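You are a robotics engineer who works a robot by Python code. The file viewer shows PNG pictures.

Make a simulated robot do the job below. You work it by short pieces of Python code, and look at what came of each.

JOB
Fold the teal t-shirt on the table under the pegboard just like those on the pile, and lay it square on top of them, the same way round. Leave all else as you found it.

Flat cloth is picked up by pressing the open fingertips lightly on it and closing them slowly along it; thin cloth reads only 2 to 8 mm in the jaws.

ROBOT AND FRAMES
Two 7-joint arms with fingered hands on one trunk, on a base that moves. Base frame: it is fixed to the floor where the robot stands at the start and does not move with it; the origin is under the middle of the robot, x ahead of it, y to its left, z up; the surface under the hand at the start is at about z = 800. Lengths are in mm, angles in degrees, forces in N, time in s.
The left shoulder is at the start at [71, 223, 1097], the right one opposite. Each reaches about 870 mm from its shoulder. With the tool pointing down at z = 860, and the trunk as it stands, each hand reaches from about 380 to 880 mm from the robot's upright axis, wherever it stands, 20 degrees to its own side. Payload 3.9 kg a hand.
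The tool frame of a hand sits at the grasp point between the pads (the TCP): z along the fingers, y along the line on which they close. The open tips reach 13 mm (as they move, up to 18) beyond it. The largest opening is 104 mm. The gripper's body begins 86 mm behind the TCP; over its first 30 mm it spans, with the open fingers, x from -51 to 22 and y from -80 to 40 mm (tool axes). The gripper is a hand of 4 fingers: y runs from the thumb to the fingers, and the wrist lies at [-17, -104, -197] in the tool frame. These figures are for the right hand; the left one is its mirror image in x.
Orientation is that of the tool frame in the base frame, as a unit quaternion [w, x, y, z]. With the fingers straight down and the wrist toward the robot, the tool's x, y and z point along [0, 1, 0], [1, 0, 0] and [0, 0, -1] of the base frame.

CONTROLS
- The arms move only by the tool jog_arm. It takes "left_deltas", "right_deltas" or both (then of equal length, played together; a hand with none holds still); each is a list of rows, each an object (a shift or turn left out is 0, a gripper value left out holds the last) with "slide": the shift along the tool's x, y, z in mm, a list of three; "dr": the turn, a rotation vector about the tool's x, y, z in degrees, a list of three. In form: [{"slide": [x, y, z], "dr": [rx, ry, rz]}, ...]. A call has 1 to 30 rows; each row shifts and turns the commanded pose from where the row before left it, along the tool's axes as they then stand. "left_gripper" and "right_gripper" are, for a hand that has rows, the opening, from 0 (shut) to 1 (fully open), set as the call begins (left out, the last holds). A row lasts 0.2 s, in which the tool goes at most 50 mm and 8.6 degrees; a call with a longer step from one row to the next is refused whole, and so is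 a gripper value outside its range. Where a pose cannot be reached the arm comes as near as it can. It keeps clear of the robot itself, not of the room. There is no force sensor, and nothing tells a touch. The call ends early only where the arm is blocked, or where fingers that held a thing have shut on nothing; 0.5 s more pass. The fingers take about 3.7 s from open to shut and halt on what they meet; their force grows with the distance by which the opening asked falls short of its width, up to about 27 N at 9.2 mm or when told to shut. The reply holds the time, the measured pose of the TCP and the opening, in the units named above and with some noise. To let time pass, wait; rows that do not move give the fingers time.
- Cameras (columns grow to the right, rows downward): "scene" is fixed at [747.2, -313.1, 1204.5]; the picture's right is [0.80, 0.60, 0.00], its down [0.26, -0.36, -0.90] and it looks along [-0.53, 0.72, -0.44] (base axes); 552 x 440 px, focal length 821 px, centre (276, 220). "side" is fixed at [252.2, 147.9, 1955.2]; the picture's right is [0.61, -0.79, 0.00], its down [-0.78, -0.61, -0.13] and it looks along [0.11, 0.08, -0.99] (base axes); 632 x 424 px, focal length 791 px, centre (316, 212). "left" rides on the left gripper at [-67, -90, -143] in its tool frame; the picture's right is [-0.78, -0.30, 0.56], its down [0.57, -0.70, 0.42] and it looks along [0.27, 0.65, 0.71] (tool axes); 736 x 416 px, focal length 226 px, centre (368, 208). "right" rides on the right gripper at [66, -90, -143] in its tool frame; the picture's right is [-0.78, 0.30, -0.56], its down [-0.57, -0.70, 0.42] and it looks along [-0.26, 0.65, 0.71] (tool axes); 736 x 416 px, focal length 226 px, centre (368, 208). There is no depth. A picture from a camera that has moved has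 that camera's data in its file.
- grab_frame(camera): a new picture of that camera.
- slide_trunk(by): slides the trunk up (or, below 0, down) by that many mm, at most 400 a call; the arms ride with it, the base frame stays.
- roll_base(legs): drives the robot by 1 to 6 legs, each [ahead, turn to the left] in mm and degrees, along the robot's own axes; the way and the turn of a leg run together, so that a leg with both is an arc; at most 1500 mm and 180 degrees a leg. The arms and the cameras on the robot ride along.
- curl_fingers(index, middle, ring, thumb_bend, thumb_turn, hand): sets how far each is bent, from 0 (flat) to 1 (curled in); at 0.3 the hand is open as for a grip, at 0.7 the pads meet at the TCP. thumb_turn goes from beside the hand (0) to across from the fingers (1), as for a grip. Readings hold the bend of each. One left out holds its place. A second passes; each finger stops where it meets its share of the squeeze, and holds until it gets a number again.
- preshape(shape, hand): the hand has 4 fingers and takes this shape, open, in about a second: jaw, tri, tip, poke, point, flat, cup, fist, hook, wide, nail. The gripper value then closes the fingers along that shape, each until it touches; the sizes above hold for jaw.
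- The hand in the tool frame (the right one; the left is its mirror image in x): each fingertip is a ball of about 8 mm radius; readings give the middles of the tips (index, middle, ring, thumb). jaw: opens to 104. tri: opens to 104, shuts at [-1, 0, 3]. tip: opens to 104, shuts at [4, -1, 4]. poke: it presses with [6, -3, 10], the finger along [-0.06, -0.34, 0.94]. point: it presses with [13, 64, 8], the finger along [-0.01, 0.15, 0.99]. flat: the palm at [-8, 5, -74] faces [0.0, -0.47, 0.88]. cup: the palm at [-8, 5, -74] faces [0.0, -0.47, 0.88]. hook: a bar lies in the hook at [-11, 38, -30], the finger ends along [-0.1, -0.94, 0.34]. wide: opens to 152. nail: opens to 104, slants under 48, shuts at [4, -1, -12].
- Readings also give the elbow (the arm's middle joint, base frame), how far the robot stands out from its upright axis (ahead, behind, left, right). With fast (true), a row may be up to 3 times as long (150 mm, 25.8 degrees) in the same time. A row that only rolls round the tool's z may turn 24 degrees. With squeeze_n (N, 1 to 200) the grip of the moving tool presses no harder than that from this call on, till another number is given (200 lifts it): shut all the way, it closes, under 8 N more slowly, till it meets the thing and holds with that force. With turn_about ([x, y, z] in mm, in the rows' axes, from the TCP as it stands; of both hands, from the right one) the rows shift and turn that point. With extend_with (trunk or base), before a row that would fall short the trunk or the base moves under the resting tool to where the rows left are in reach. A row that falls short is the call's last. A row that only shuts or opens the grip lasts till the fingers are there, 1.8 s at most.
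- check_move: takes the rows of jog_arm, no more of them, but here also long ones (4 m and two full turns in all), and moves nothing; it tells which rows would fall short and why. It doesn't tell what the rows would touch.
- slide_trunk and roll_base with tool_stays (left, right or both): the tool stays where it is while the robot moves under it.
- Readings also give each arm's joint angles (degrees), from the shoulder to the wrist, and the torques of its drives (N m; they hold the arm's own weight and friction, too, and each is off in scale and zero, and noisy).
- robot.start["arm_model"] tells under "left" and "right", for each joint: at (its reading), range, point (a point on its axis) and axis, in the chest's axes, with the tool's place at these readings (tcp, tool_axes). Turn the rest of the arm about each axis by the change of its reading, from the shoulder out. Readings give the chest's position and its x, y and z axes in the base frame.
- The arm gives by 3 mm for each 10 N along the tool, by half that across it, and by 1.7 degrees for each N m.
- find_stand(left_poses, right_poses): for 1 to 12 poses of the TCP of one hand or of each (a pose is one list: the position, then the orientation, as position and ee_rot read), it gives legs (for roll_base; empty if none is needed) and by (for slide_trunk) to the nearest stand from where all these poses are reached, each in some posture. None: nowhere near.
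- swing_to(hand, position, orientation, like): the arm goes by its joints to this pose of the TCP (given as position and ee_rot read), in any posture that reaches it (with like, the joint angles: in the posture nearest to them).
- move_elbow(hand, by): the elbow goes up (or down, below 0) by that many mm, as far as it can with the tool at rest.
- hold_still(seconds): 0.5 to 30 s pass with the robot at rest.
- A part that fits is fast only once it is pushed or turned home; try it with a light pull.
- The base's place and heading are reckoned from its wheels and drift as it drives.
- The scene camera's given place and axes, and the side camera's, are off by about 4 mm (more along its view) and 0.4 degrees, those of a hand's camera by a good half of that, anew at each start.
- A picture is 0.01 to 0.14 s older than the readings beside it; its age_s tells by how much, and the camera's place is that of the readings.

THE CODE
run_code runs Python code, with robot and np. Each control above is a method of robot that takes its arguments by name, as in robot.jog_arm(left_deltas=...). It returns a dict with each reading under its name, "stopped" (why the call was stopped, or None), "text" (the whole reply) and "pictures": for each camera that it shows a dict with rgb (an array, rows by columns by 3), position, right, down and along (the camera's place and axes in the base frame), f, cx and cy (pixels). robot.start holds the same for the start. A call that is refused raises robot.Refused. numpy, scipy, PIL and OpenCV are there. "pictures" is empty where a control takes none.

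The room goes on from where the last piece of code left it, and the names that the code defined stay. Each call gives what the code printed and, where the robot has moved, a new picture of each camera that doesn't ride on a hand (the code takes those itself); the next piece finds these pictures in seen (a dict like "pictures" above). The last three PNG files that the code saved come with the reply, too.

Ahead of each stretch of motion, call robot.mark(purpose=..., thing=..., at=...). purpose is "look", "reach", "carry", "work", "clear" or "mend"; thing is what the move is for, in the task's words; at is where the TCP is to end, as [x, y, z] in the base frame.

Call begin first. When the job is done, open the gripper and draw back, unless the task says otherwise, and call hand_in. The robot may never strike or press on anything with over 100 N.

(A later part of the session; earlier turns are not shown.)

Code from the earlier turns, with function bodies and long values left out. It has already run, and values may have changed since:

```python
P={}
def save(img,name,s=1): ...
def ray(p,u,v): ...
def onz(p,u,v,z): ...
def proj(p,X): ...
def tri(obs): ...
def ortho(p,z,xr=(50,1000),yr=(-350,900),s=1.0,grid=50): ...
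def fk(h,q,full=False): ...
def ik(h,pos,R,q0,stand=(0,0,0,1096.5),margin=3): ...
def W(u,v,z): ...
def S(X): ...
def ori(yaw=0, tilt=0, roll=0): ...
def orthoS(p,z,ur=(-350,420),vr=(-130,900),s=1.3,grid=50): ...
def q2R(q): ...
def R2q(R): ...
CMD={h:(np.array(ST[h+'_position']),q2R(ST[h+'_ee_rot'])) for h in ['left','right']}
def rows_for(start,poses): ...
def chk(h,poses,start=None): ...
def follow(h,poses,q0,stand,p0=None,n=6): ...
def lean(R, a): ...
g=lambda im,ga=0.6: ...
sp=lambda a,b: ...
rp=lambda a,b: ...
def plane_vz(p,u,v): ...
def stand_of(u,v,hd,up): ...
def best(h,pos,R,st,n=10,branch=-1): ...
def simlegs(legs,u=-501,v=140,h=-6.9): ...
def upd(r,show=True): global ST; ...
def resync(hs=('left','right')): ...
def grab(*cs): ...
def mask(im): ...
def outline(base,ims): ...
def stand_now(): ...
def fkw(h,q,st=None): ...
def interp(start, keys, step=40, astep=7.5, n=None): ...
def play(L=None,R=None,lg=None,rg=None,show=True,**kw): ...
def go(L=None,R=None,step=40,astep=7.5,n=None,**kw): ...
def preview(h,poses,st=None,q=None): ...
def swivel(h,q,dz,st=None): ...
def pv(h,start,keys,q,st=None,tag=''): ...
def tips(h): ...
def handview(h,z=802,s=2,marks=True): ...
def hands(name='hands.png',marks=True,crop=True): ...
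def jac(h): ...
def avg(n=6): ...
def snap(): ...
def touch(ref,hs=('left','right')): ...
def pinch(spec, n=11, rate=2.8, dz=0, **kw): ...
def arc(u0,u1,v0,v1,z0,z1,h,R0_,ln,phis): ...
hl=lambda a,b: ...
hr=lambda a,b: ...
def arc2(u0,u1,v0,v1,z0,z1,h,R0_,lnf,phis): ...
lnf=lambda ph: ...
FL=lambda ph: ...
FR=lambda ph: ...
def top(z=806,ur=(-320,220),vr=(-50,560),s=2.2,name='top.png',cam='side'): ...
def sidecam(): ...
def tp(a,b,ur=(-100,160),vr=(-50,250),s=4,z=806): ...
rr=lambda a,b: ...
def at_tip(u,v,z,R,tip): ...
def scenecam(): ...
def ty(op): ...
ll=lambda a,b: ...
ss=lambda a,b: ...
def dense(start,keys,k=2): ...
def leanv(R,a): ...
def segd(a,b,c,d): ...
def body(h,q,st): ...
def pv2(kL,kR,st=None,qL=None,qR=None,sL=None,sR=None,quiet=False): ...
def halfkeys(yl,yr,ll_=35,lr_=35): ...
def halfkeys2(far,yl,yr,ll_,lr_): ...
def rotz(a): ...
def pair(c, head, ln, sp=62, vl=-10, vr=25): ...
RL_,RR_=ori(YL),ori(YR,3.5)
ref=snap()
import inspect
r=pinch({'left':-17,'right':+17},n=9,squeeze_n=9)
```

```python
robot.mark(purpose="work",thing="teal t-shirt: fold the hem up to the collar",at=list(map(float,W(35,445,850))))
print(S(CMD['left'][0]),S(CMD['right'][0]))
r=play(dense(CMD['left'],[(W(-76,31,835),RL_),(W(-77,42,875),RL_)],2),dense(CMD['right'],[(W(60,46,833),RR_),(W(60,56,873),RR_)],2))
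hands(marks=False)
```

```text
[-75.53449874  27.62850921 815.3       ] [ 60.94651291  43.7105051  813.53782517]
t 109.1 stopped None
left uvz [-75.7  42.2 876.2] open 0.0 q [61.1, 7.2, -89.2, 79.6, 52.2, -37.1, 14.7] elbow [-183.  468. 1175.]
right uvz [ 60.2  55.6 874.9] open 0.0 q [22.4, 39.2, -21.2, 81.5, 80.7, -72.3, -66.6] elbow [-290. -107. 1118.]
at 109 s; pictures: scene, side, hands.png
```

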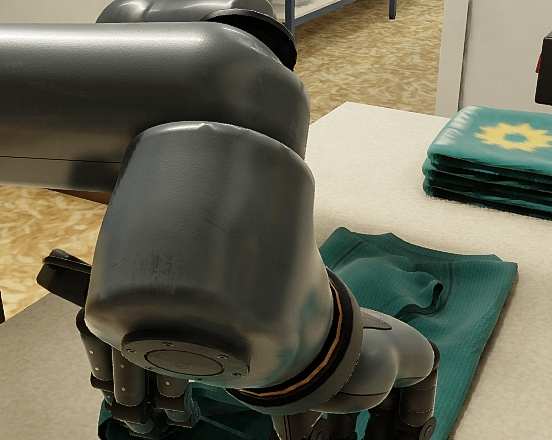

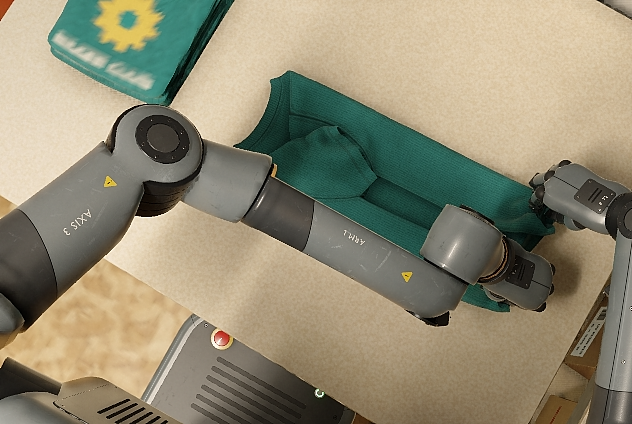

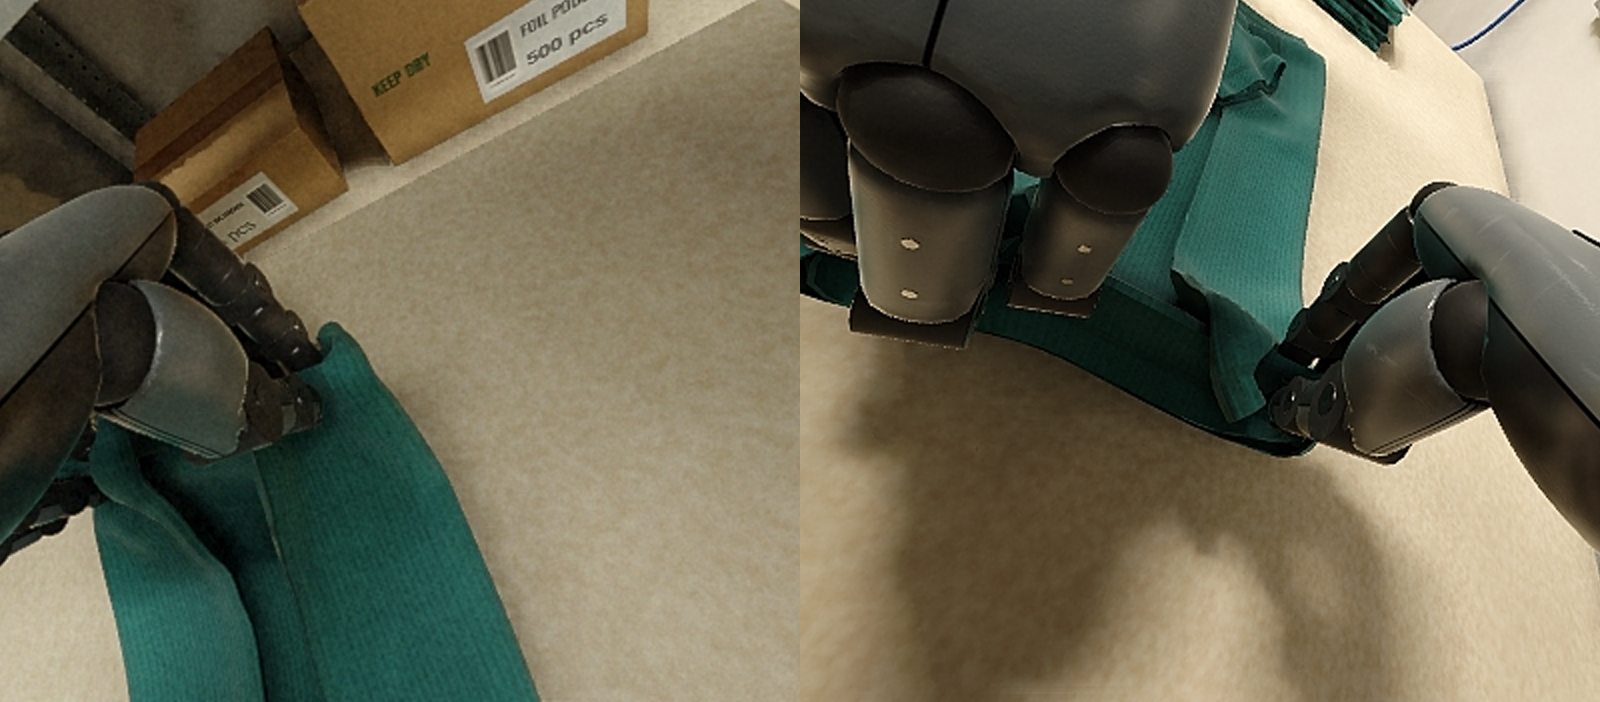

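```python
def arc(ang,cv,rad,z0=822):
    a=np.radians(ang);return cv-rad*np.cos(a),z0+rad*np.sin(a)
kL=[];kR=[]
for ang,lv in((32,2),(50,6),(70,11),(90,16),(110,22),(130,28),(147,32)):
    f=(ang-15)/165
    vL,zL=arc(ang,232,190-8*np.sin(np.radians(ang))-6*f)
    vR,zR=arc(ang,232,178-8*np.sin(np.radians(ang))-6*f)
    kL.append((W(-77-(vL-42)*0.045,vL,zL),leanv(RL_,lv)));kR.append((W(60-(vR-56)*0.05,vR,zR),leanv(RR_,lv*0.72)))
pv2(kL,kR);
for a,b in zip(kL,kR):print(S(a[0]).round(),S(b[0]).round())
```

```text
[-78.  75. 920.] [ 59.  85. 914.] err 0 0 marg (40, 2) (41, 6) clear 56 elL [-174.  519. 1189.] elR [-288. -110. 1121.] minv -110
[-80. 115. 962.] [ 57. 122. 953.] err 0 0 marg (37, 4) (38, 6) clear 57 elL [-177.  575. 1204.] elR [-276. -105. 1126.] minv -108
[-83. 170. 992.] [ 54. 174. 980.] err 0 0 marg (25, 4) (36, 6) clear 58 elL [-198.  640. 1224.] elR [-253.  -85. 1129.] minv -96
[ -86.  232. 1001.] [ 51. 232. 989.] err 0 0 marg (18, 4) (34, 6) clear 60 elL [-231.  697. 1255.] elR [-229.  -53. 1130.] minv -70
[-88. 293. 990.] [ 48. 289. 979.] err 0 0 marg (16, 4) (34, 6) clear 61 elL [-276.  736. 1266.] elR [-208.  -10. 1133.] minv -32
[-91. 348. 960.] [ 46. 340. 950.] err 0 0 marg (24, 4) (36, 6) clear 62 elL [-332.  753. 1224.] elR [-195.   37. 1137.] minv 13
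[-92. 384. 920.] [ 44. 374. 914.] err 0 0 marg (31, 5) (31, 2) clear 62 elL [-359.  748. 1192.] elR [-193.   77. 1140.] minv 56
[-78.  75. 920.] [ 59.  85. 914.]
[-80. 115. 962.] [ 57. 122. 953.]
[-83. 170. 992.] [ 54. 174. 980.]
[ -86.  232. 1001.] [ 51. 232. 989.]
[-88. 293. 990.] [ 48. 289. 979.]
[-91. 348. 960.] [ 46. 340. 950.]
[-92. 384. 920.] [ 44. 374. 914.]
at 109 s; pictures: none, as the robot has not moved
```

```python
kL[5]=(W(-91,345,955),kL[5][1]);kR[5]=(W(46,337,945),kR[5][1])
kL[6]=(W(-92,378,912),kL[6][1]);kR[6]=(W(44,367,906),kR[6][1])
r=play(dense(CMD['left'],kL,2),dense(CMD['right'],kR,2))
top(820,(-220,200),(100,560),2.6)
hands(marks=False)
```

```text
t 112.5 stopped None
left uvz [-92.8 377.7 913.2] open 0.0 q [23.4, 65.2, -52.2, 107.5, 137.6, -37.3, -85.0] elbow [-345.  748. 1200.]
right uvz [ 44.1 367.  908.3] open 0.0 q [48.6, 9.8, -55.2, 73.5, 47.3, -73.9, -19.7] elbow [-193.   70. 1139.]
at 113 s; pictures: scene, side, top.png, hands.png
```

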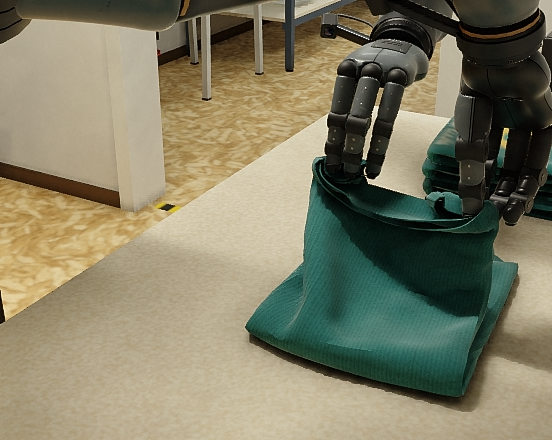

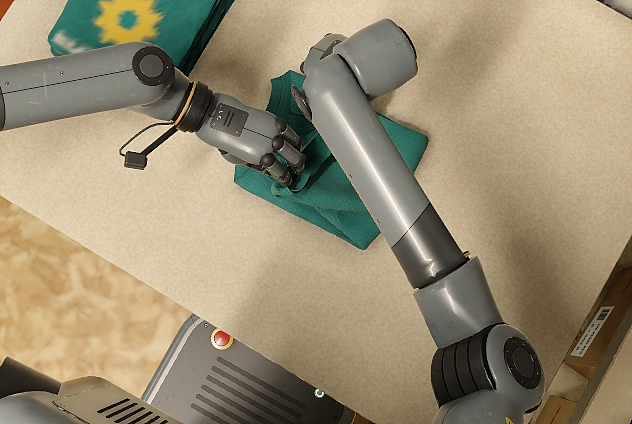

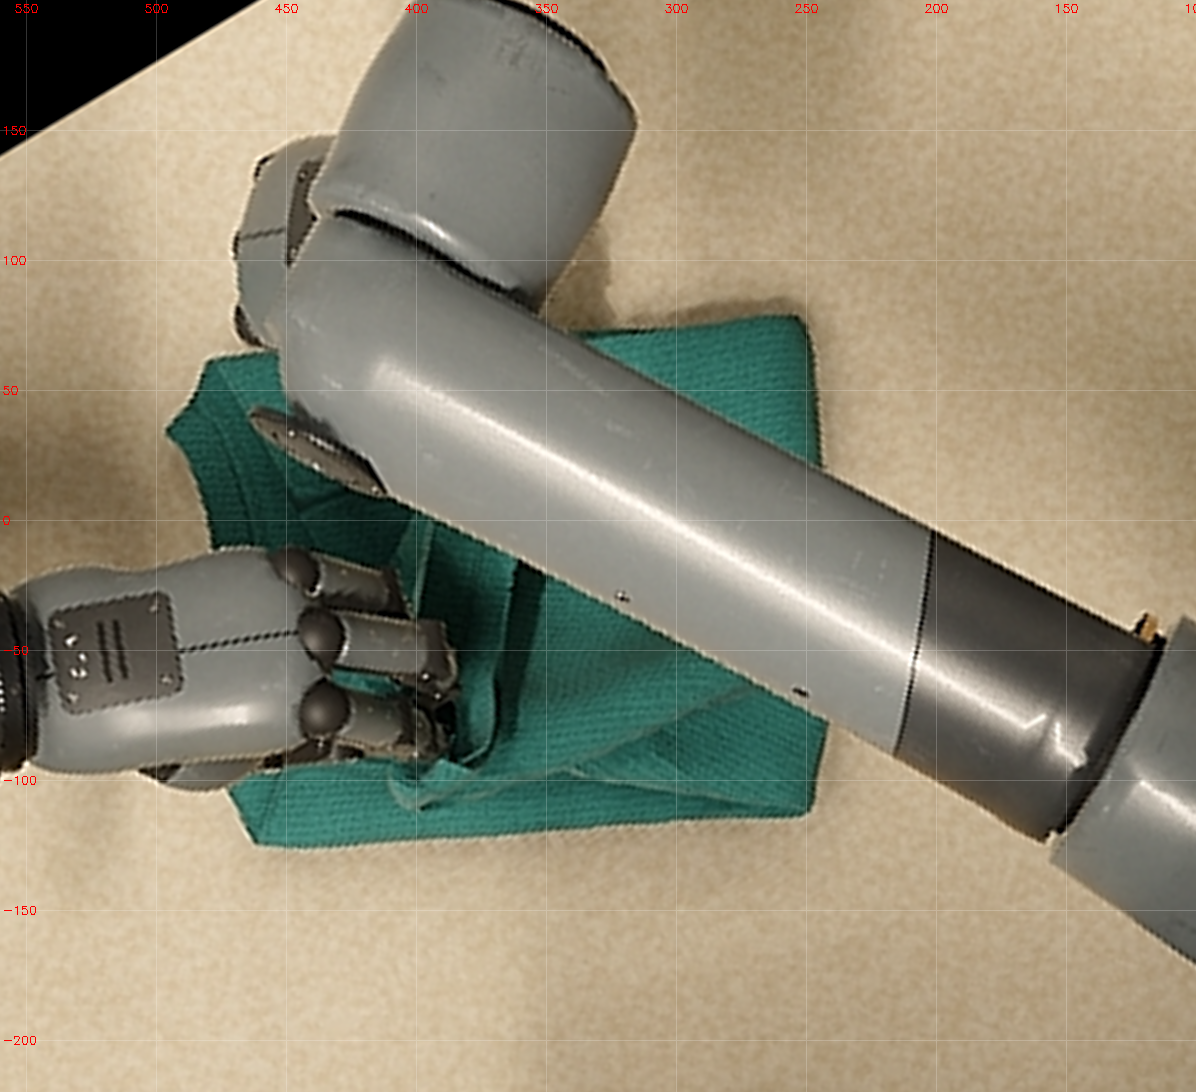

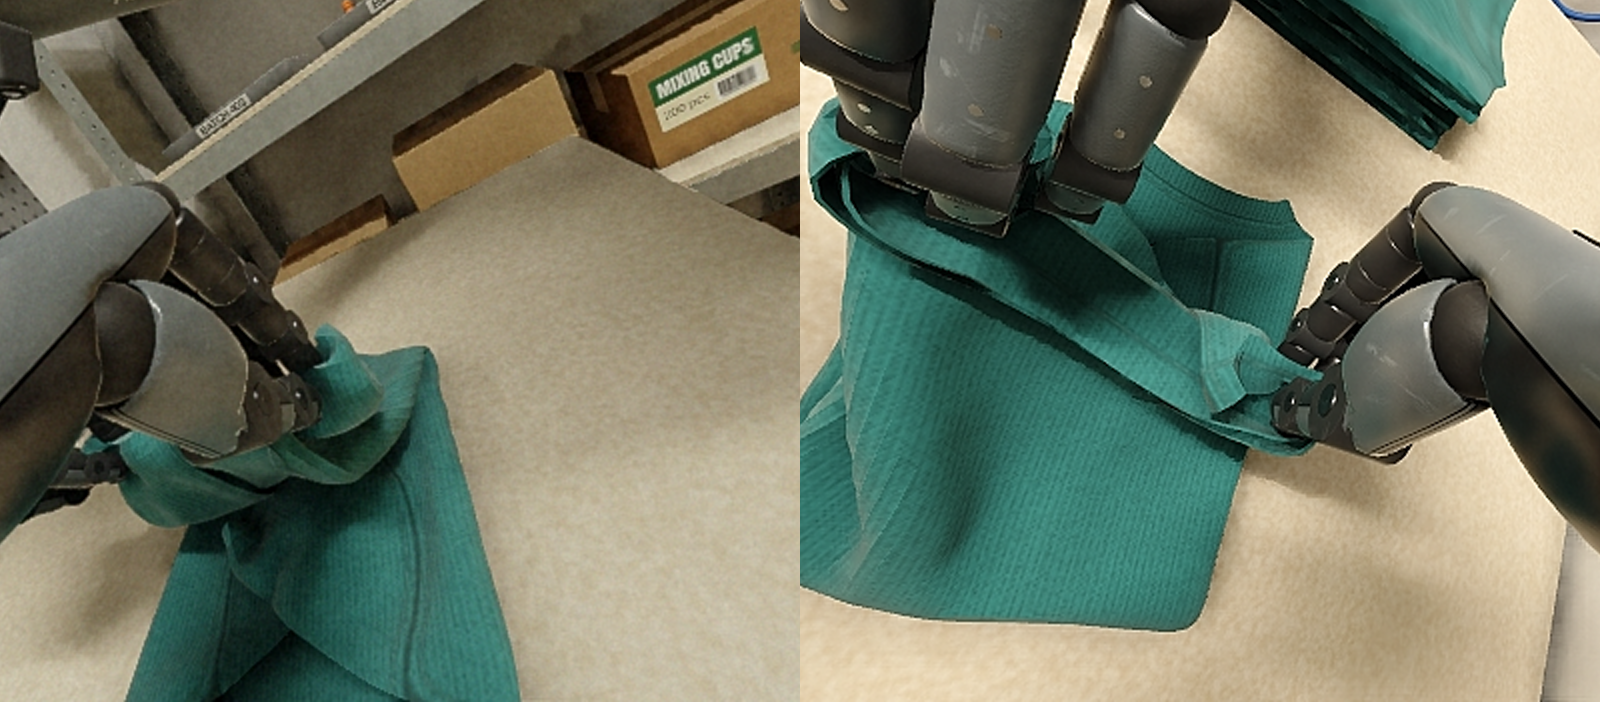

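```python
print({h:S(CMD[h][0]).round(1) for h in CMD})
kL=[(W(-94,398,892),leanv(RL_,37)),(W(-96,416,868),leanv(RL_,42))]
kR=[(W(43,386,888),leanv(RR_,28)),(W(42,403,866),leanv(RR_,33))]
pv2(kL,kR)
```

```text
{'left': array([-92., 378., 912.]), 'right': array([ 44., 367., 906.])}
[-94. 398. 892.] [ 43. 386. 888.] err 0 0 marg (20, 5) (26, 2) clear 63 elL [-360.  738. 1175.] elR [-191.  109. 1150.] minv 109
[-96. 416. 868.] [ 42. 403. 866.] err 0 0 marg (17, 5) (17, 2) clear 64 elL [-366.  724. 1151.] elR [-195.  157. 1166.] minv 157
at 113 s; pictures: none, as the robot has not moved
```

```python
r=play(dense(CMD['left'],kL,2),dense(CMD['right'],kR,2))
top(815,(-220,200),(150,600),2.6)
hands(marks=False)
```

```text
t 114.3 stopped None
left uvz [-96.7 415.8 869. ] open 0.0 q [11.1, 53.2, -37.7, 89.0, 141.0, -57.4, -98.8] elbow [-380.  719. 1138.]
right uvz [ 41.9 402.3 867.7] open 0.0 q [58.8, -4.1, -65.3, 48.5, 50.3, -70.1, -18.5] elbow [-189.  151. 1170.]
at 115 s; pictures: scene, side, top.png, hands.png
```

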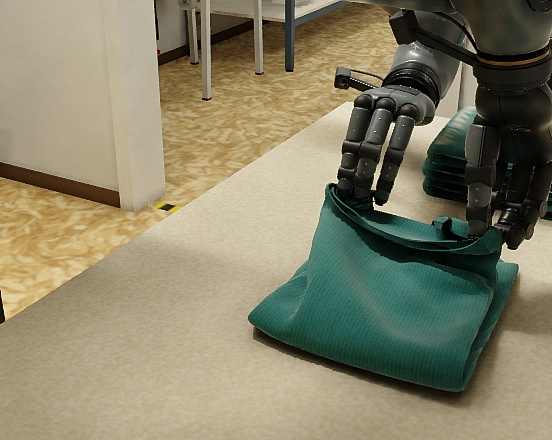

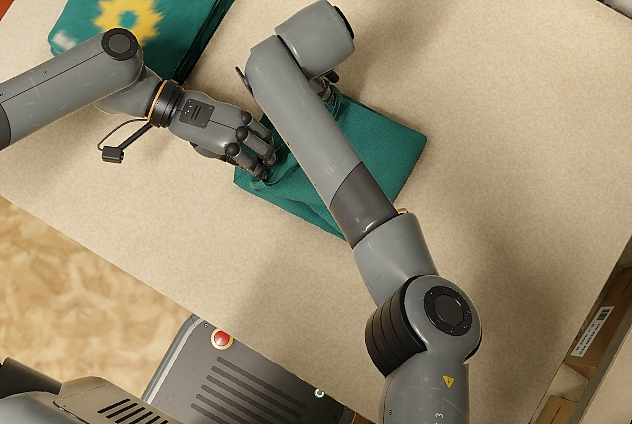

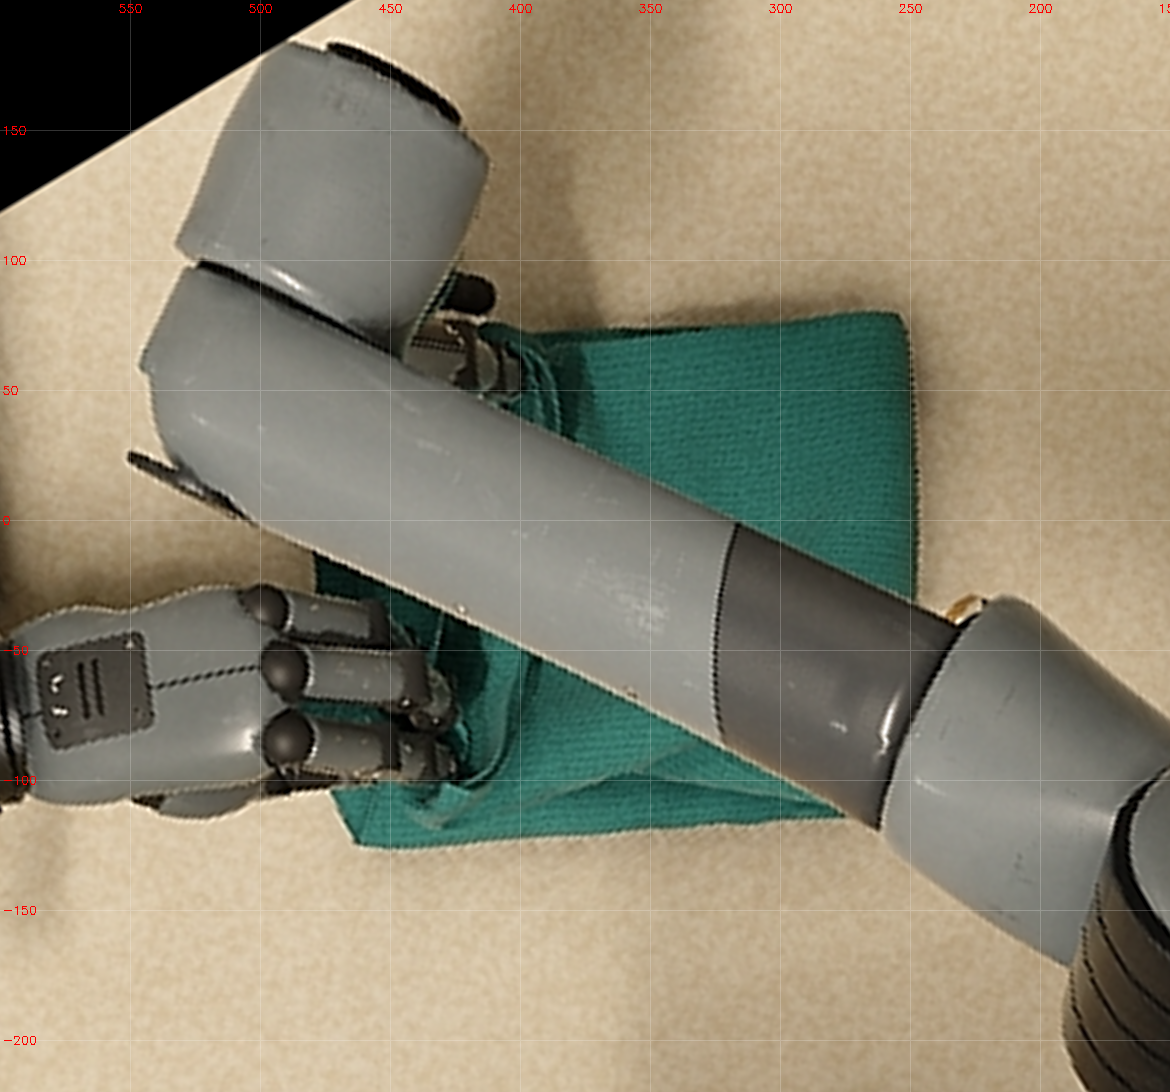

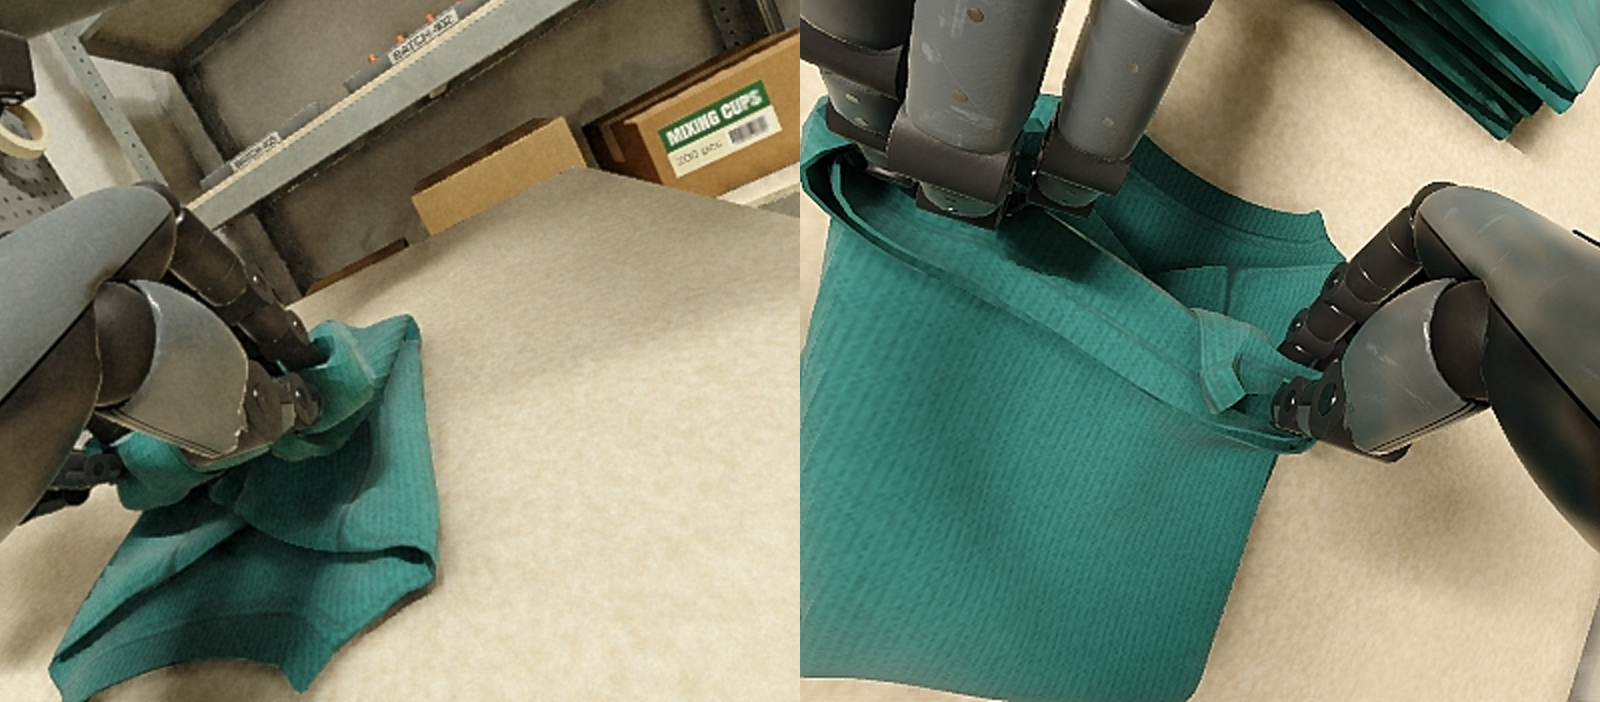

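```python
LL=leanv(RL_,42);RR=leanv(RR_,33)
print(robot.check_move(right_deltas=rows_for(CMD['right'],[(W(42,410,860),RR),(W(42,424,868),RR),(W(42,445,915),leanv(RR_,26))]))['text'][:400])
pv2([(W(-97,423,861),LL),(W(-98,436,868),LL),(W(-99,462,915),leanv(RL_,36))],[(W(42,410,860),RR),(W(42,423,867),RR),(W(42,447,915),leanv(RR_,26))]);
```

```text
every row is in reach
right fingertips at the last pose, as now bent (base frame): [[496.0, 371.0, 909.0], [514.0, 371.0, 911.0], [532.0, 366.0, 918.0], [503.0, 355.0, 918.0]]
[-97. 423. 861.] [ 42. 410. 860.] err 0 0 marg (22, 5) (15, 2) clear 65 elL [-379.  716. 1136.] elR [-194.  167. 1174.] minv 167
[-98. 436. 868.] [ 42. 423. 867.] err 0 0 marg (21, 5) (12, 2) clear 66 elL [-383.  722. 1142.] elR [-196.  183. 1183.] minv 183
[-99. 462. 915.] [ 42. 447. 915.] err 0 0 marg (21, 5) (18, 2) clear 67 elL [-393.  754. 1189.] elR [-183.  155. 1182.] minv 155
at 115 s; pictures: scene, side
```

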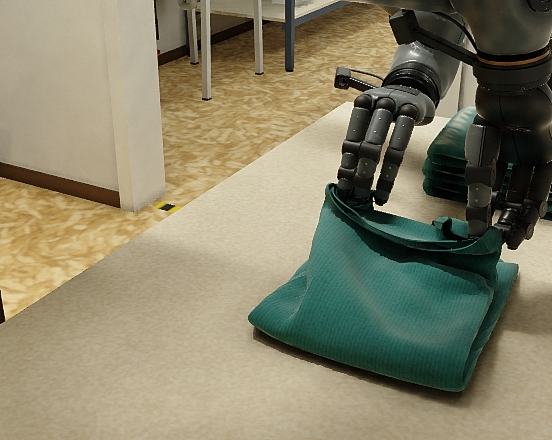

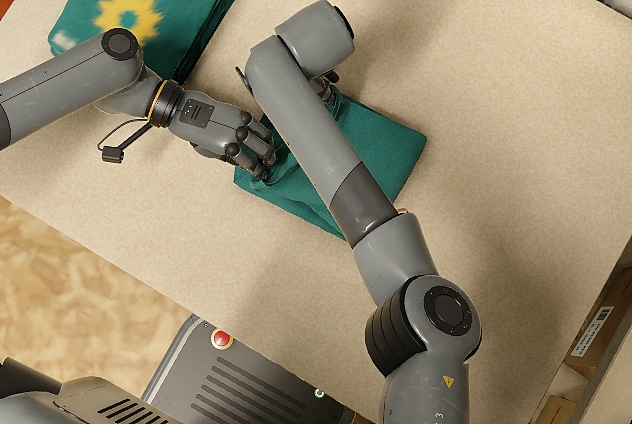

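```python
play(dense(CMD['left'],[(W(-97,422,862),LL)],2),dense(CMD['right'],[(W(42,409,861),RR)],2),show=False)
robot.mark(purpose="clear",thing="hem of the teal t-shirt",at=list(map(float,W(42,447,915))))
L=dense(CMD['left'],[(W(-98,434,868),LL)],5);R=dense(CMD['right'],[(W(42,421,867),RR)],5)
L+=dense(L[-1],[(W(-99,464,915),leanv(RL_,36))],5);R+=dense(R[-1],[(W(42,450,915),leanv(RR_,26))],5)
play(L,R,lg=0.3,rg=0.3)
hands(marks=False);top(815,(-220,200),(150,600),2.6)
```

```text
t 118.7 stopped None
left uvz [-99.1 464.1 915.4] open 31.1 q [9.3, 65.8, -34.3, 99.5, 141.9, -55.0, -92.5] elbow [-395.  755. 1190.]
right uvz [ 42.1 449.2 916.8] open 31.1 q [71.4, 1.0, -78.0, 55.2, 70.4, -62.0, -11.0] elbow [-159.  146. 1222.]
at 119 s; pictures: scene, side, hands.png, top.png
```

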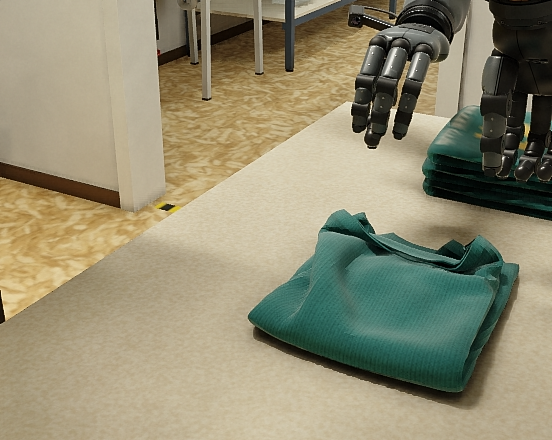

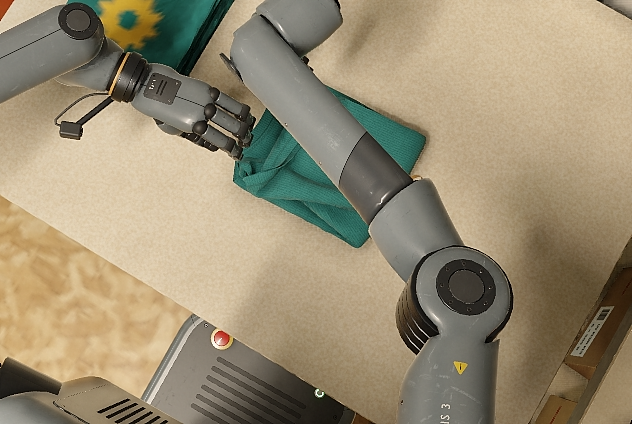

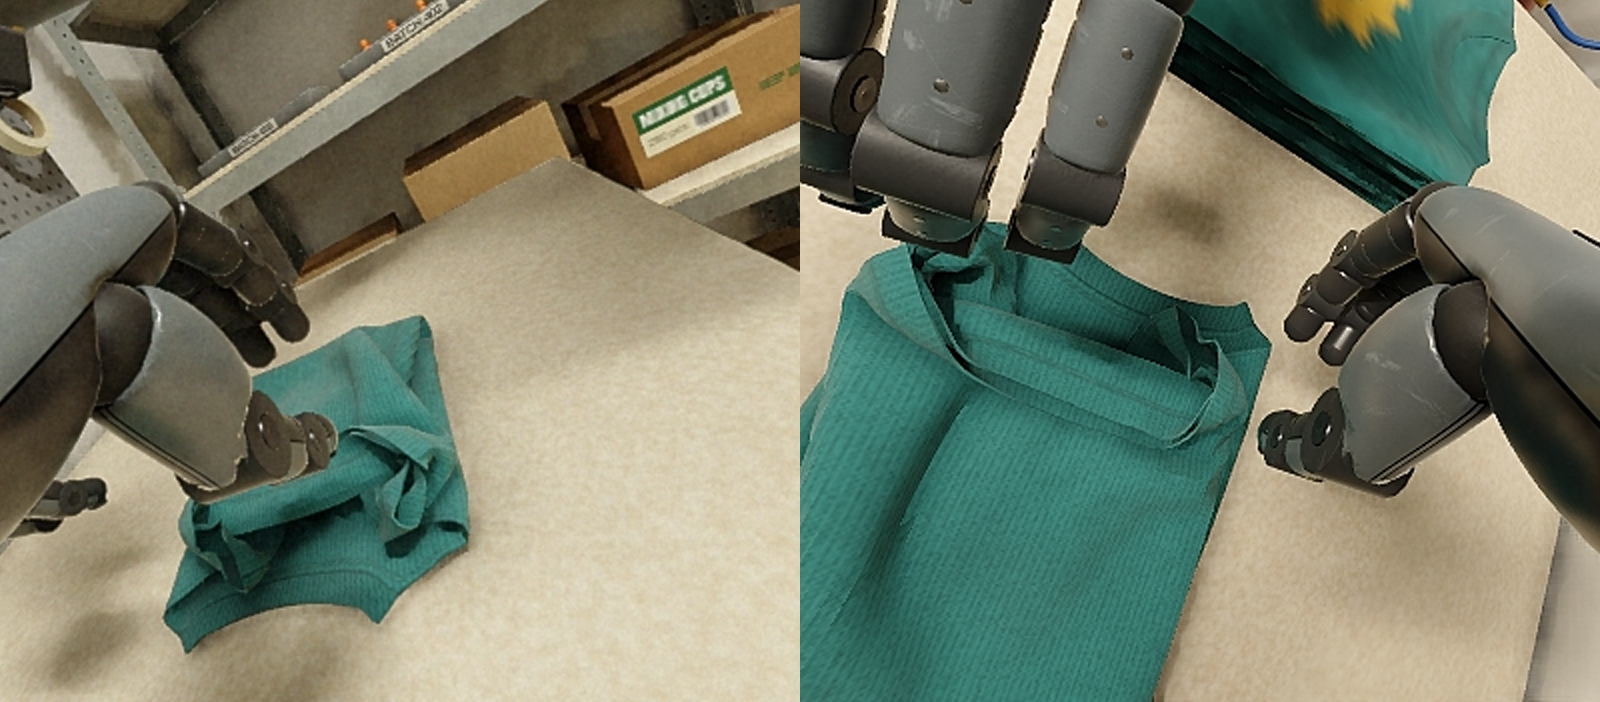

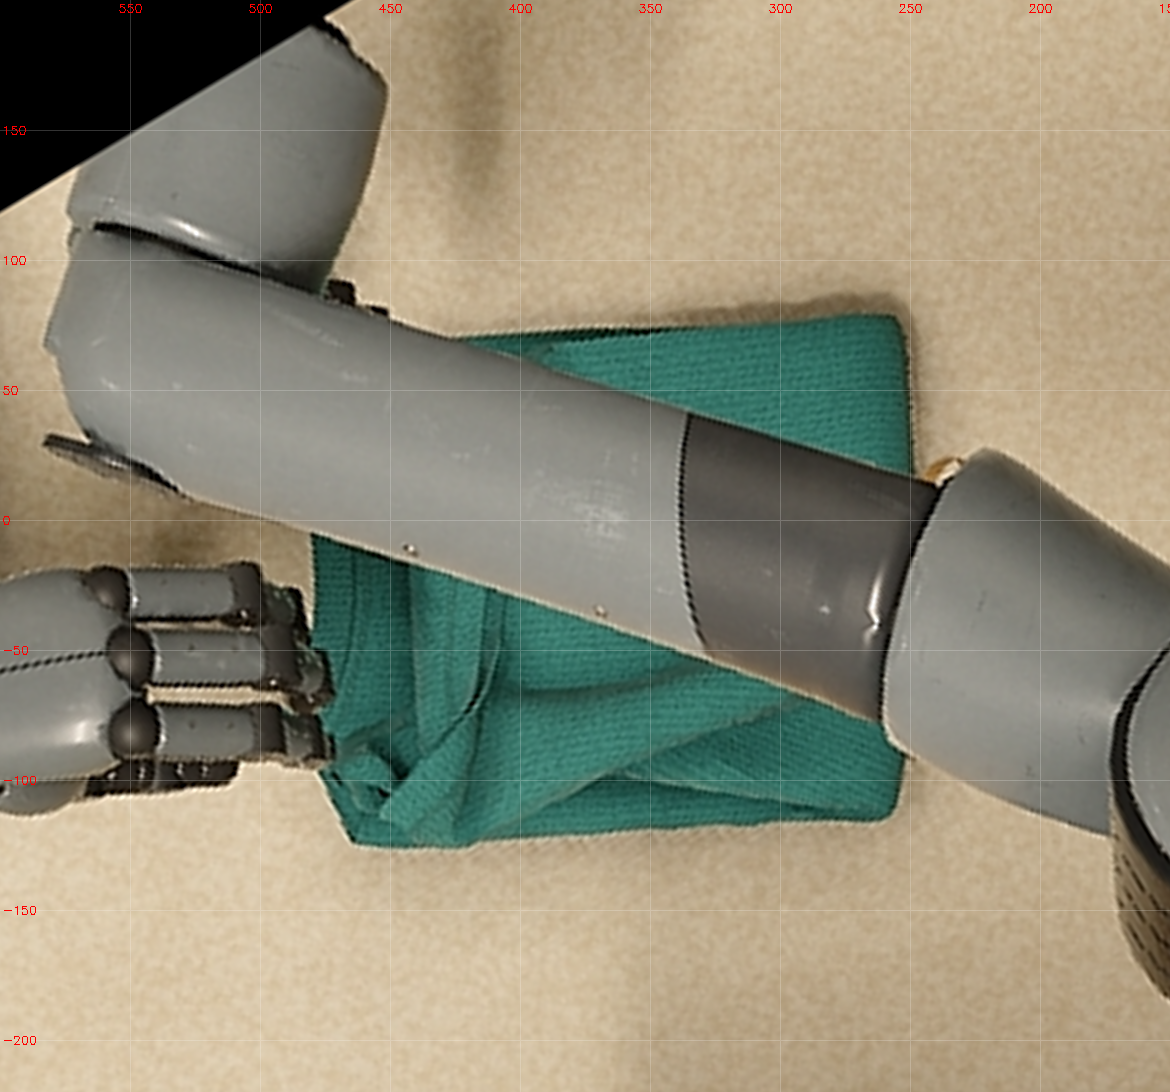

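```python
grab('scene','side','left','right')
sc=P['scene']['rgb'];save(g(sc[190:410,235:535],0.8),'a.png',4.5)
rr=P['right']['rgb'];print(rr.shape)
save(g(rr[180:400,90:400],0.8),'b.png',4.5)
ll=P['left']['rgb'];save(g(ll[230:416,280:480],0.8),'c.png',5.5)
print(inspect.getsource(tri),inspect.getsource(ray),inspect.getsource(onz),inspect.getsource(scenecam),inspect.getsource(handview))
```

```text
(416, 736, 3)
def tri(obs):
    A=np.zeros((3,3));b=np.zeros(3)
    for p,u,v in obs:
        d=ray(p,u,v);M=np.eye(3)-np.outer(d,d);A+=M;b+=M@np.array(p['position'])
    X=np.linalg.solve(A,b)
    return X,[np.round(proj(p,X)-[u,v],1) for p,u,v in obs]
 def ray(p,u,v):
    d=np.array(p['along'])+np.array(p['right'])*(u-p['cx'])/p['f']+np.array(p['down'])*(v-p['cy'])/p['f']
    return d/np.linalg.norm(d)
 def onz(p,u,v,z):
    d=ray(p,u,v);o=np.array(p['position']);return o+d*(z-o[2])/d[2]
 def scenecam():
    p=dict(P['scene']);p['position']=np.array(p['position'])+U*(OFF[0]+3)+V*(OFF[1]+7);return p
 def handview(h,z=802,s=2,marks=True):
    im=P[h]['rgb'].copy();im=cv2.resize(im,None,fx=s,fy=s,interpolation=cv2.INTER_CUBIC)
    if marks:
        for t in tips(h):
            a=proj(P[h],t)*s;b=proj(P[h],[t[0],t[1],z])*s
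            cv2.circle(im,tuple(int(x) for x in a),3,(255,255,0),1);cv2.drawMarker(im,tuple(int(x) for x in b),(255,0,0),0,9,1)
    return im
at 119 s; pictures: a.png, b.png, c.png
```

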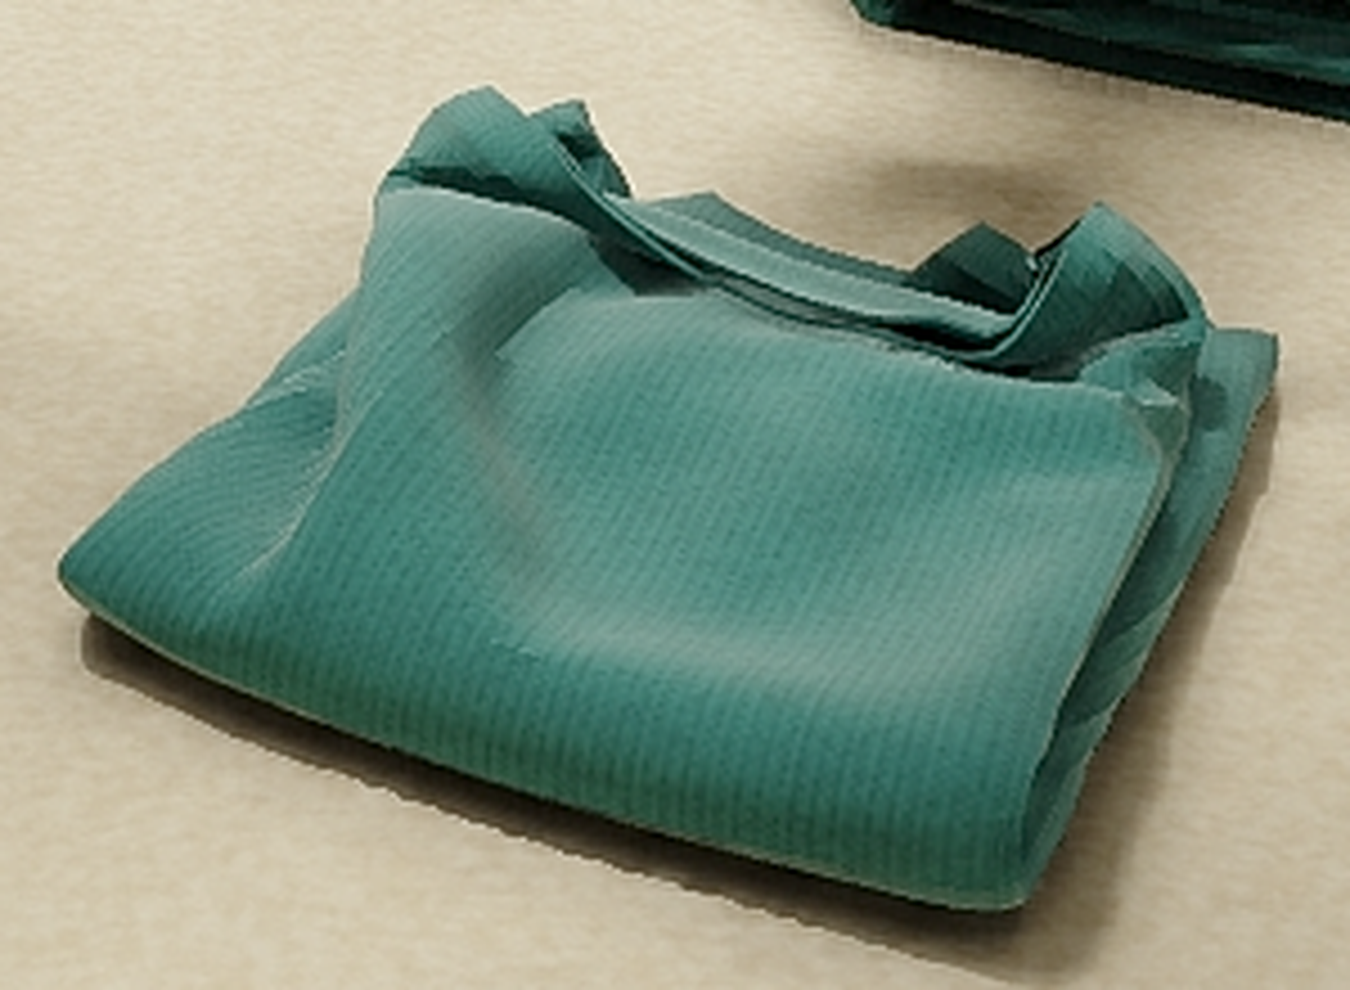

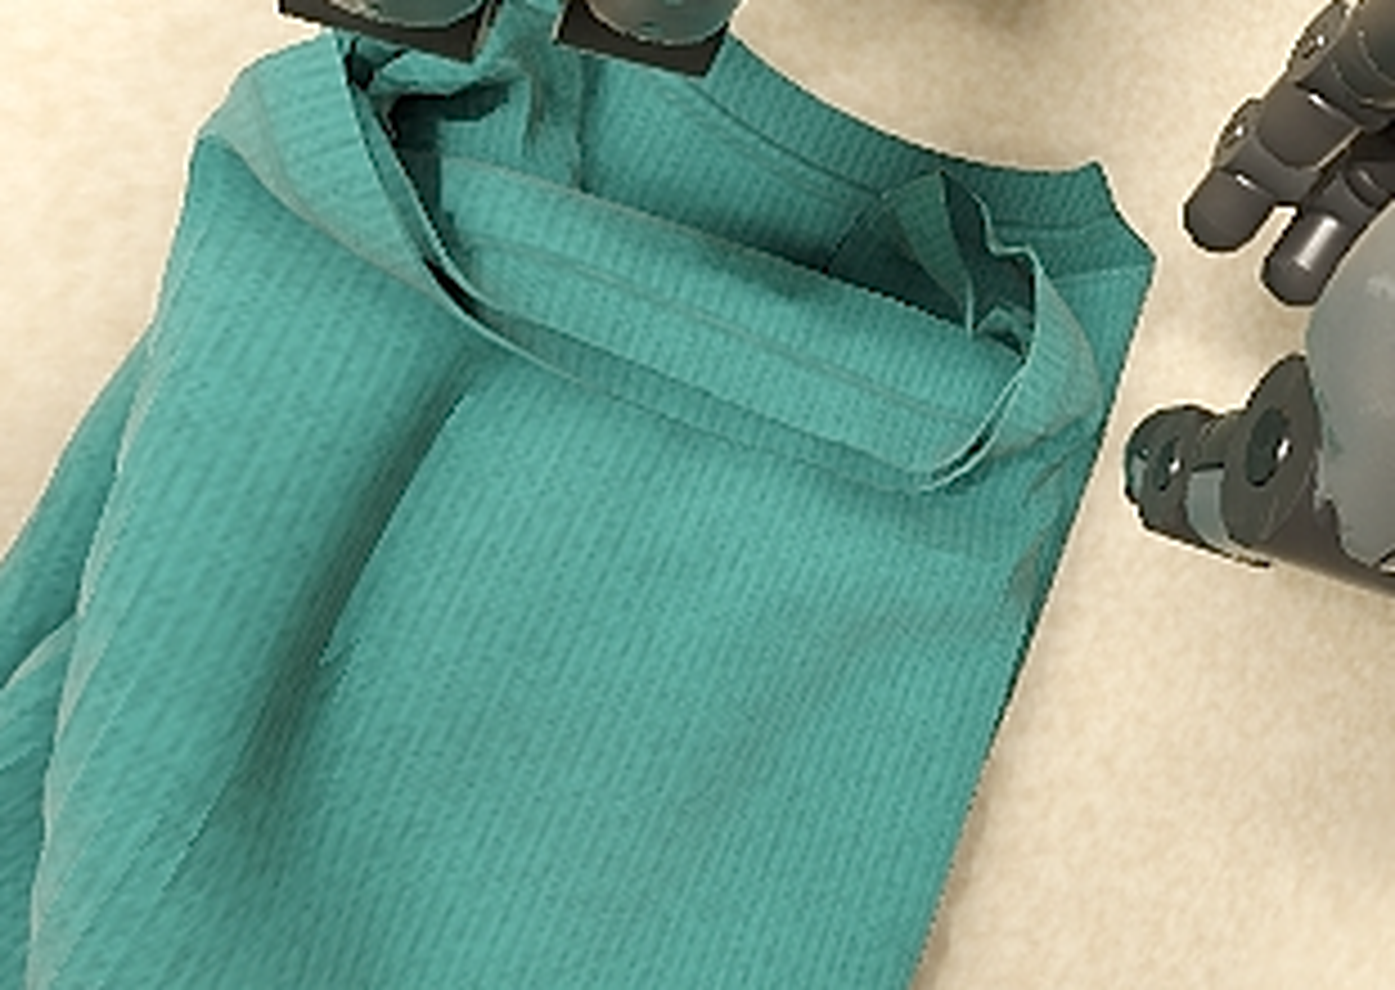

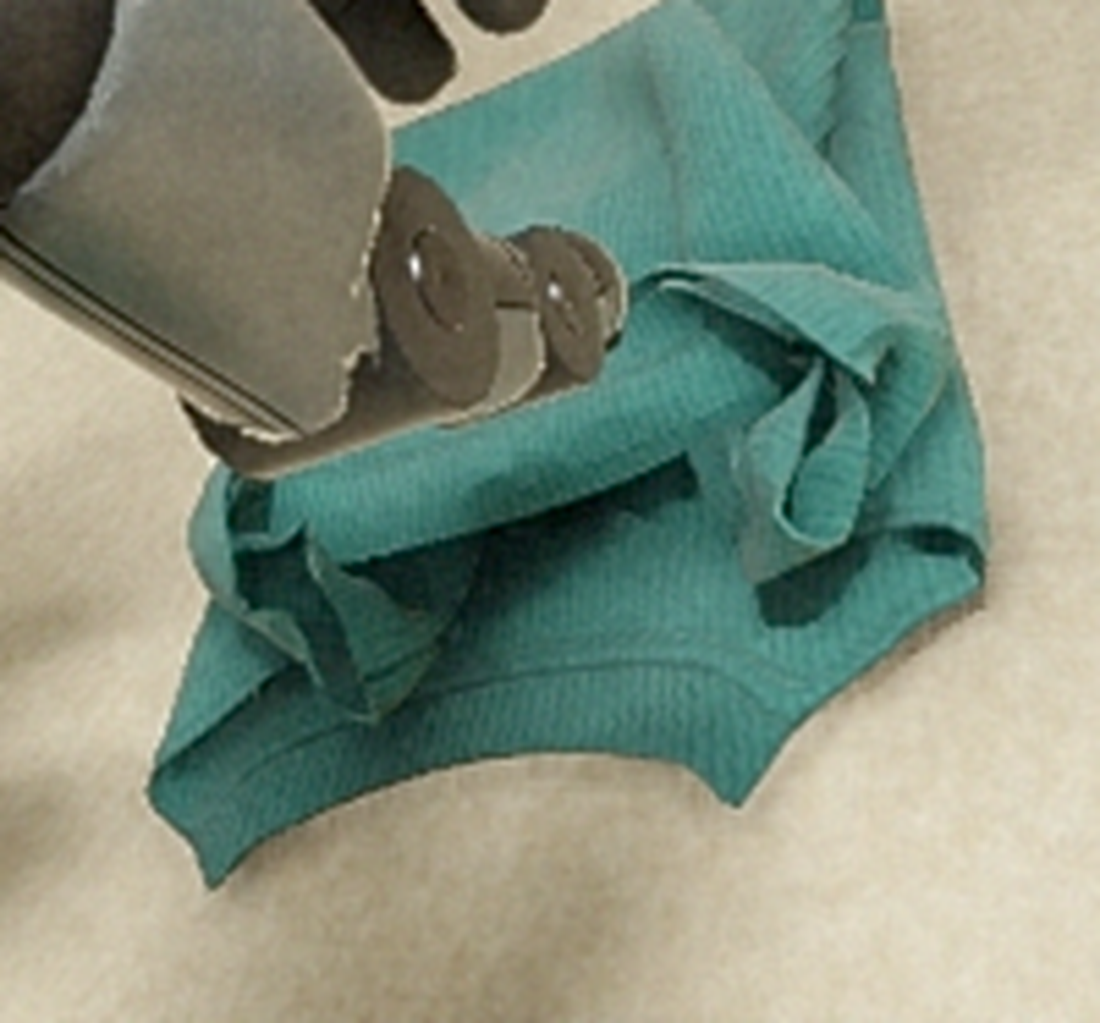

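```python
sc_=scenecam();sd_=sidecam()
A=lambda X,Y:(sc_,235+X/4.5-0.4,190+Y/4.5-0.4)
B=lambda X,Y:(P['right'],90+X/4.5-0.4,180+Y/4.5-0.4)
C=lambda X,Y:(P['left'],280+X/5.5-0.4,230+Y/5.5-0.4)
for nm,obs in (('far flap tip',[A(985,225),B(940,172),C(375,722)]),('far flap tip BC',[B(940,172),C(375,722)]),('far corner top',[A(1100,205),B(1030,255)]),('far lip',[A(985,362),B(925,490)]),('near lip',[A(690,278),B(490,330)]),('near top',[A(490,88),C(870,382)]),
   ('far neck',[B(1098,162),C(212,888)]),('far shoulder',[A(1275,337),B(1155,262),C(150,790)]),('near neck',[A(712,193),C(738,806)]),('near flap tip',[A(583,100),C(810,548)]),('pleat end',[A(500,355),B(325,660)])):
    X,e=tri(obs);print(nm,S(X).round(),e)
for h in('left','right'):print(h,S(P[h]['position']).round())
print(S(sc_['position']).round(),S(sd_['position']).round())
# ortho views at several heights
ims=[]
for z in(830,842):
    ims.append(np.hstack([g(orthoS(p,z,(-150,100),(340,500),2.6,20),0.8) for p in (sd_,P['right'],P['left'],sc_)]))
save(np.vstack(ims),'o.png')
```

```text
far flap tip [ -4. 467. 814.] [array([-0.6,  3. ]), array([-0.6, -2.8]), array([-2.5, -2.6])]
far flap tip BC [ -1. 465. 807.] [array([-0.3,  0.1]), array([-0.3,  0.2])]
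far corner top [ 24. 454. 836.] [array([-1.3,  0.2]), array([1.2, 0. ])]
far lip [ 23. 394. 826.] [array([ 2.8, -0.3]), array([-2.6,  0.1])]
near lip [-58. 400. 824.] [array([-10.6,  -2.5]), array([13.9,  0.9])]
near top [-117.  443.  835.] [array([-0.9, -0.1]), array([-0.8,  0.6])]
far neck [ 38. 487. 799.] [array([-1.1,  0.4]), array([-1.3,  0.9])]
far shoulder [ 63. 469. 805.] [array([-0.4,  1.4]), array([-1.1, -0.7]), array([-2. , -0.5])]
near neck [-76. 484. 800.] [array([-0.7,  0.1]), array([-0.7,  0.4])]
near flap tip [-102.  465.  827.] [array([-0.5,  0. ]), array([-0.5,  0.3])]
pleat end [-63. 337. 832.] [array([-0., -0.]), array([-0.,  0.])]
left [-183.  608.  988.]
right [ -40.  432. 1079.]
[ 207. -264. 1204.] [-233.  245. 1955.]
at 119 s; pictures: o.png
```

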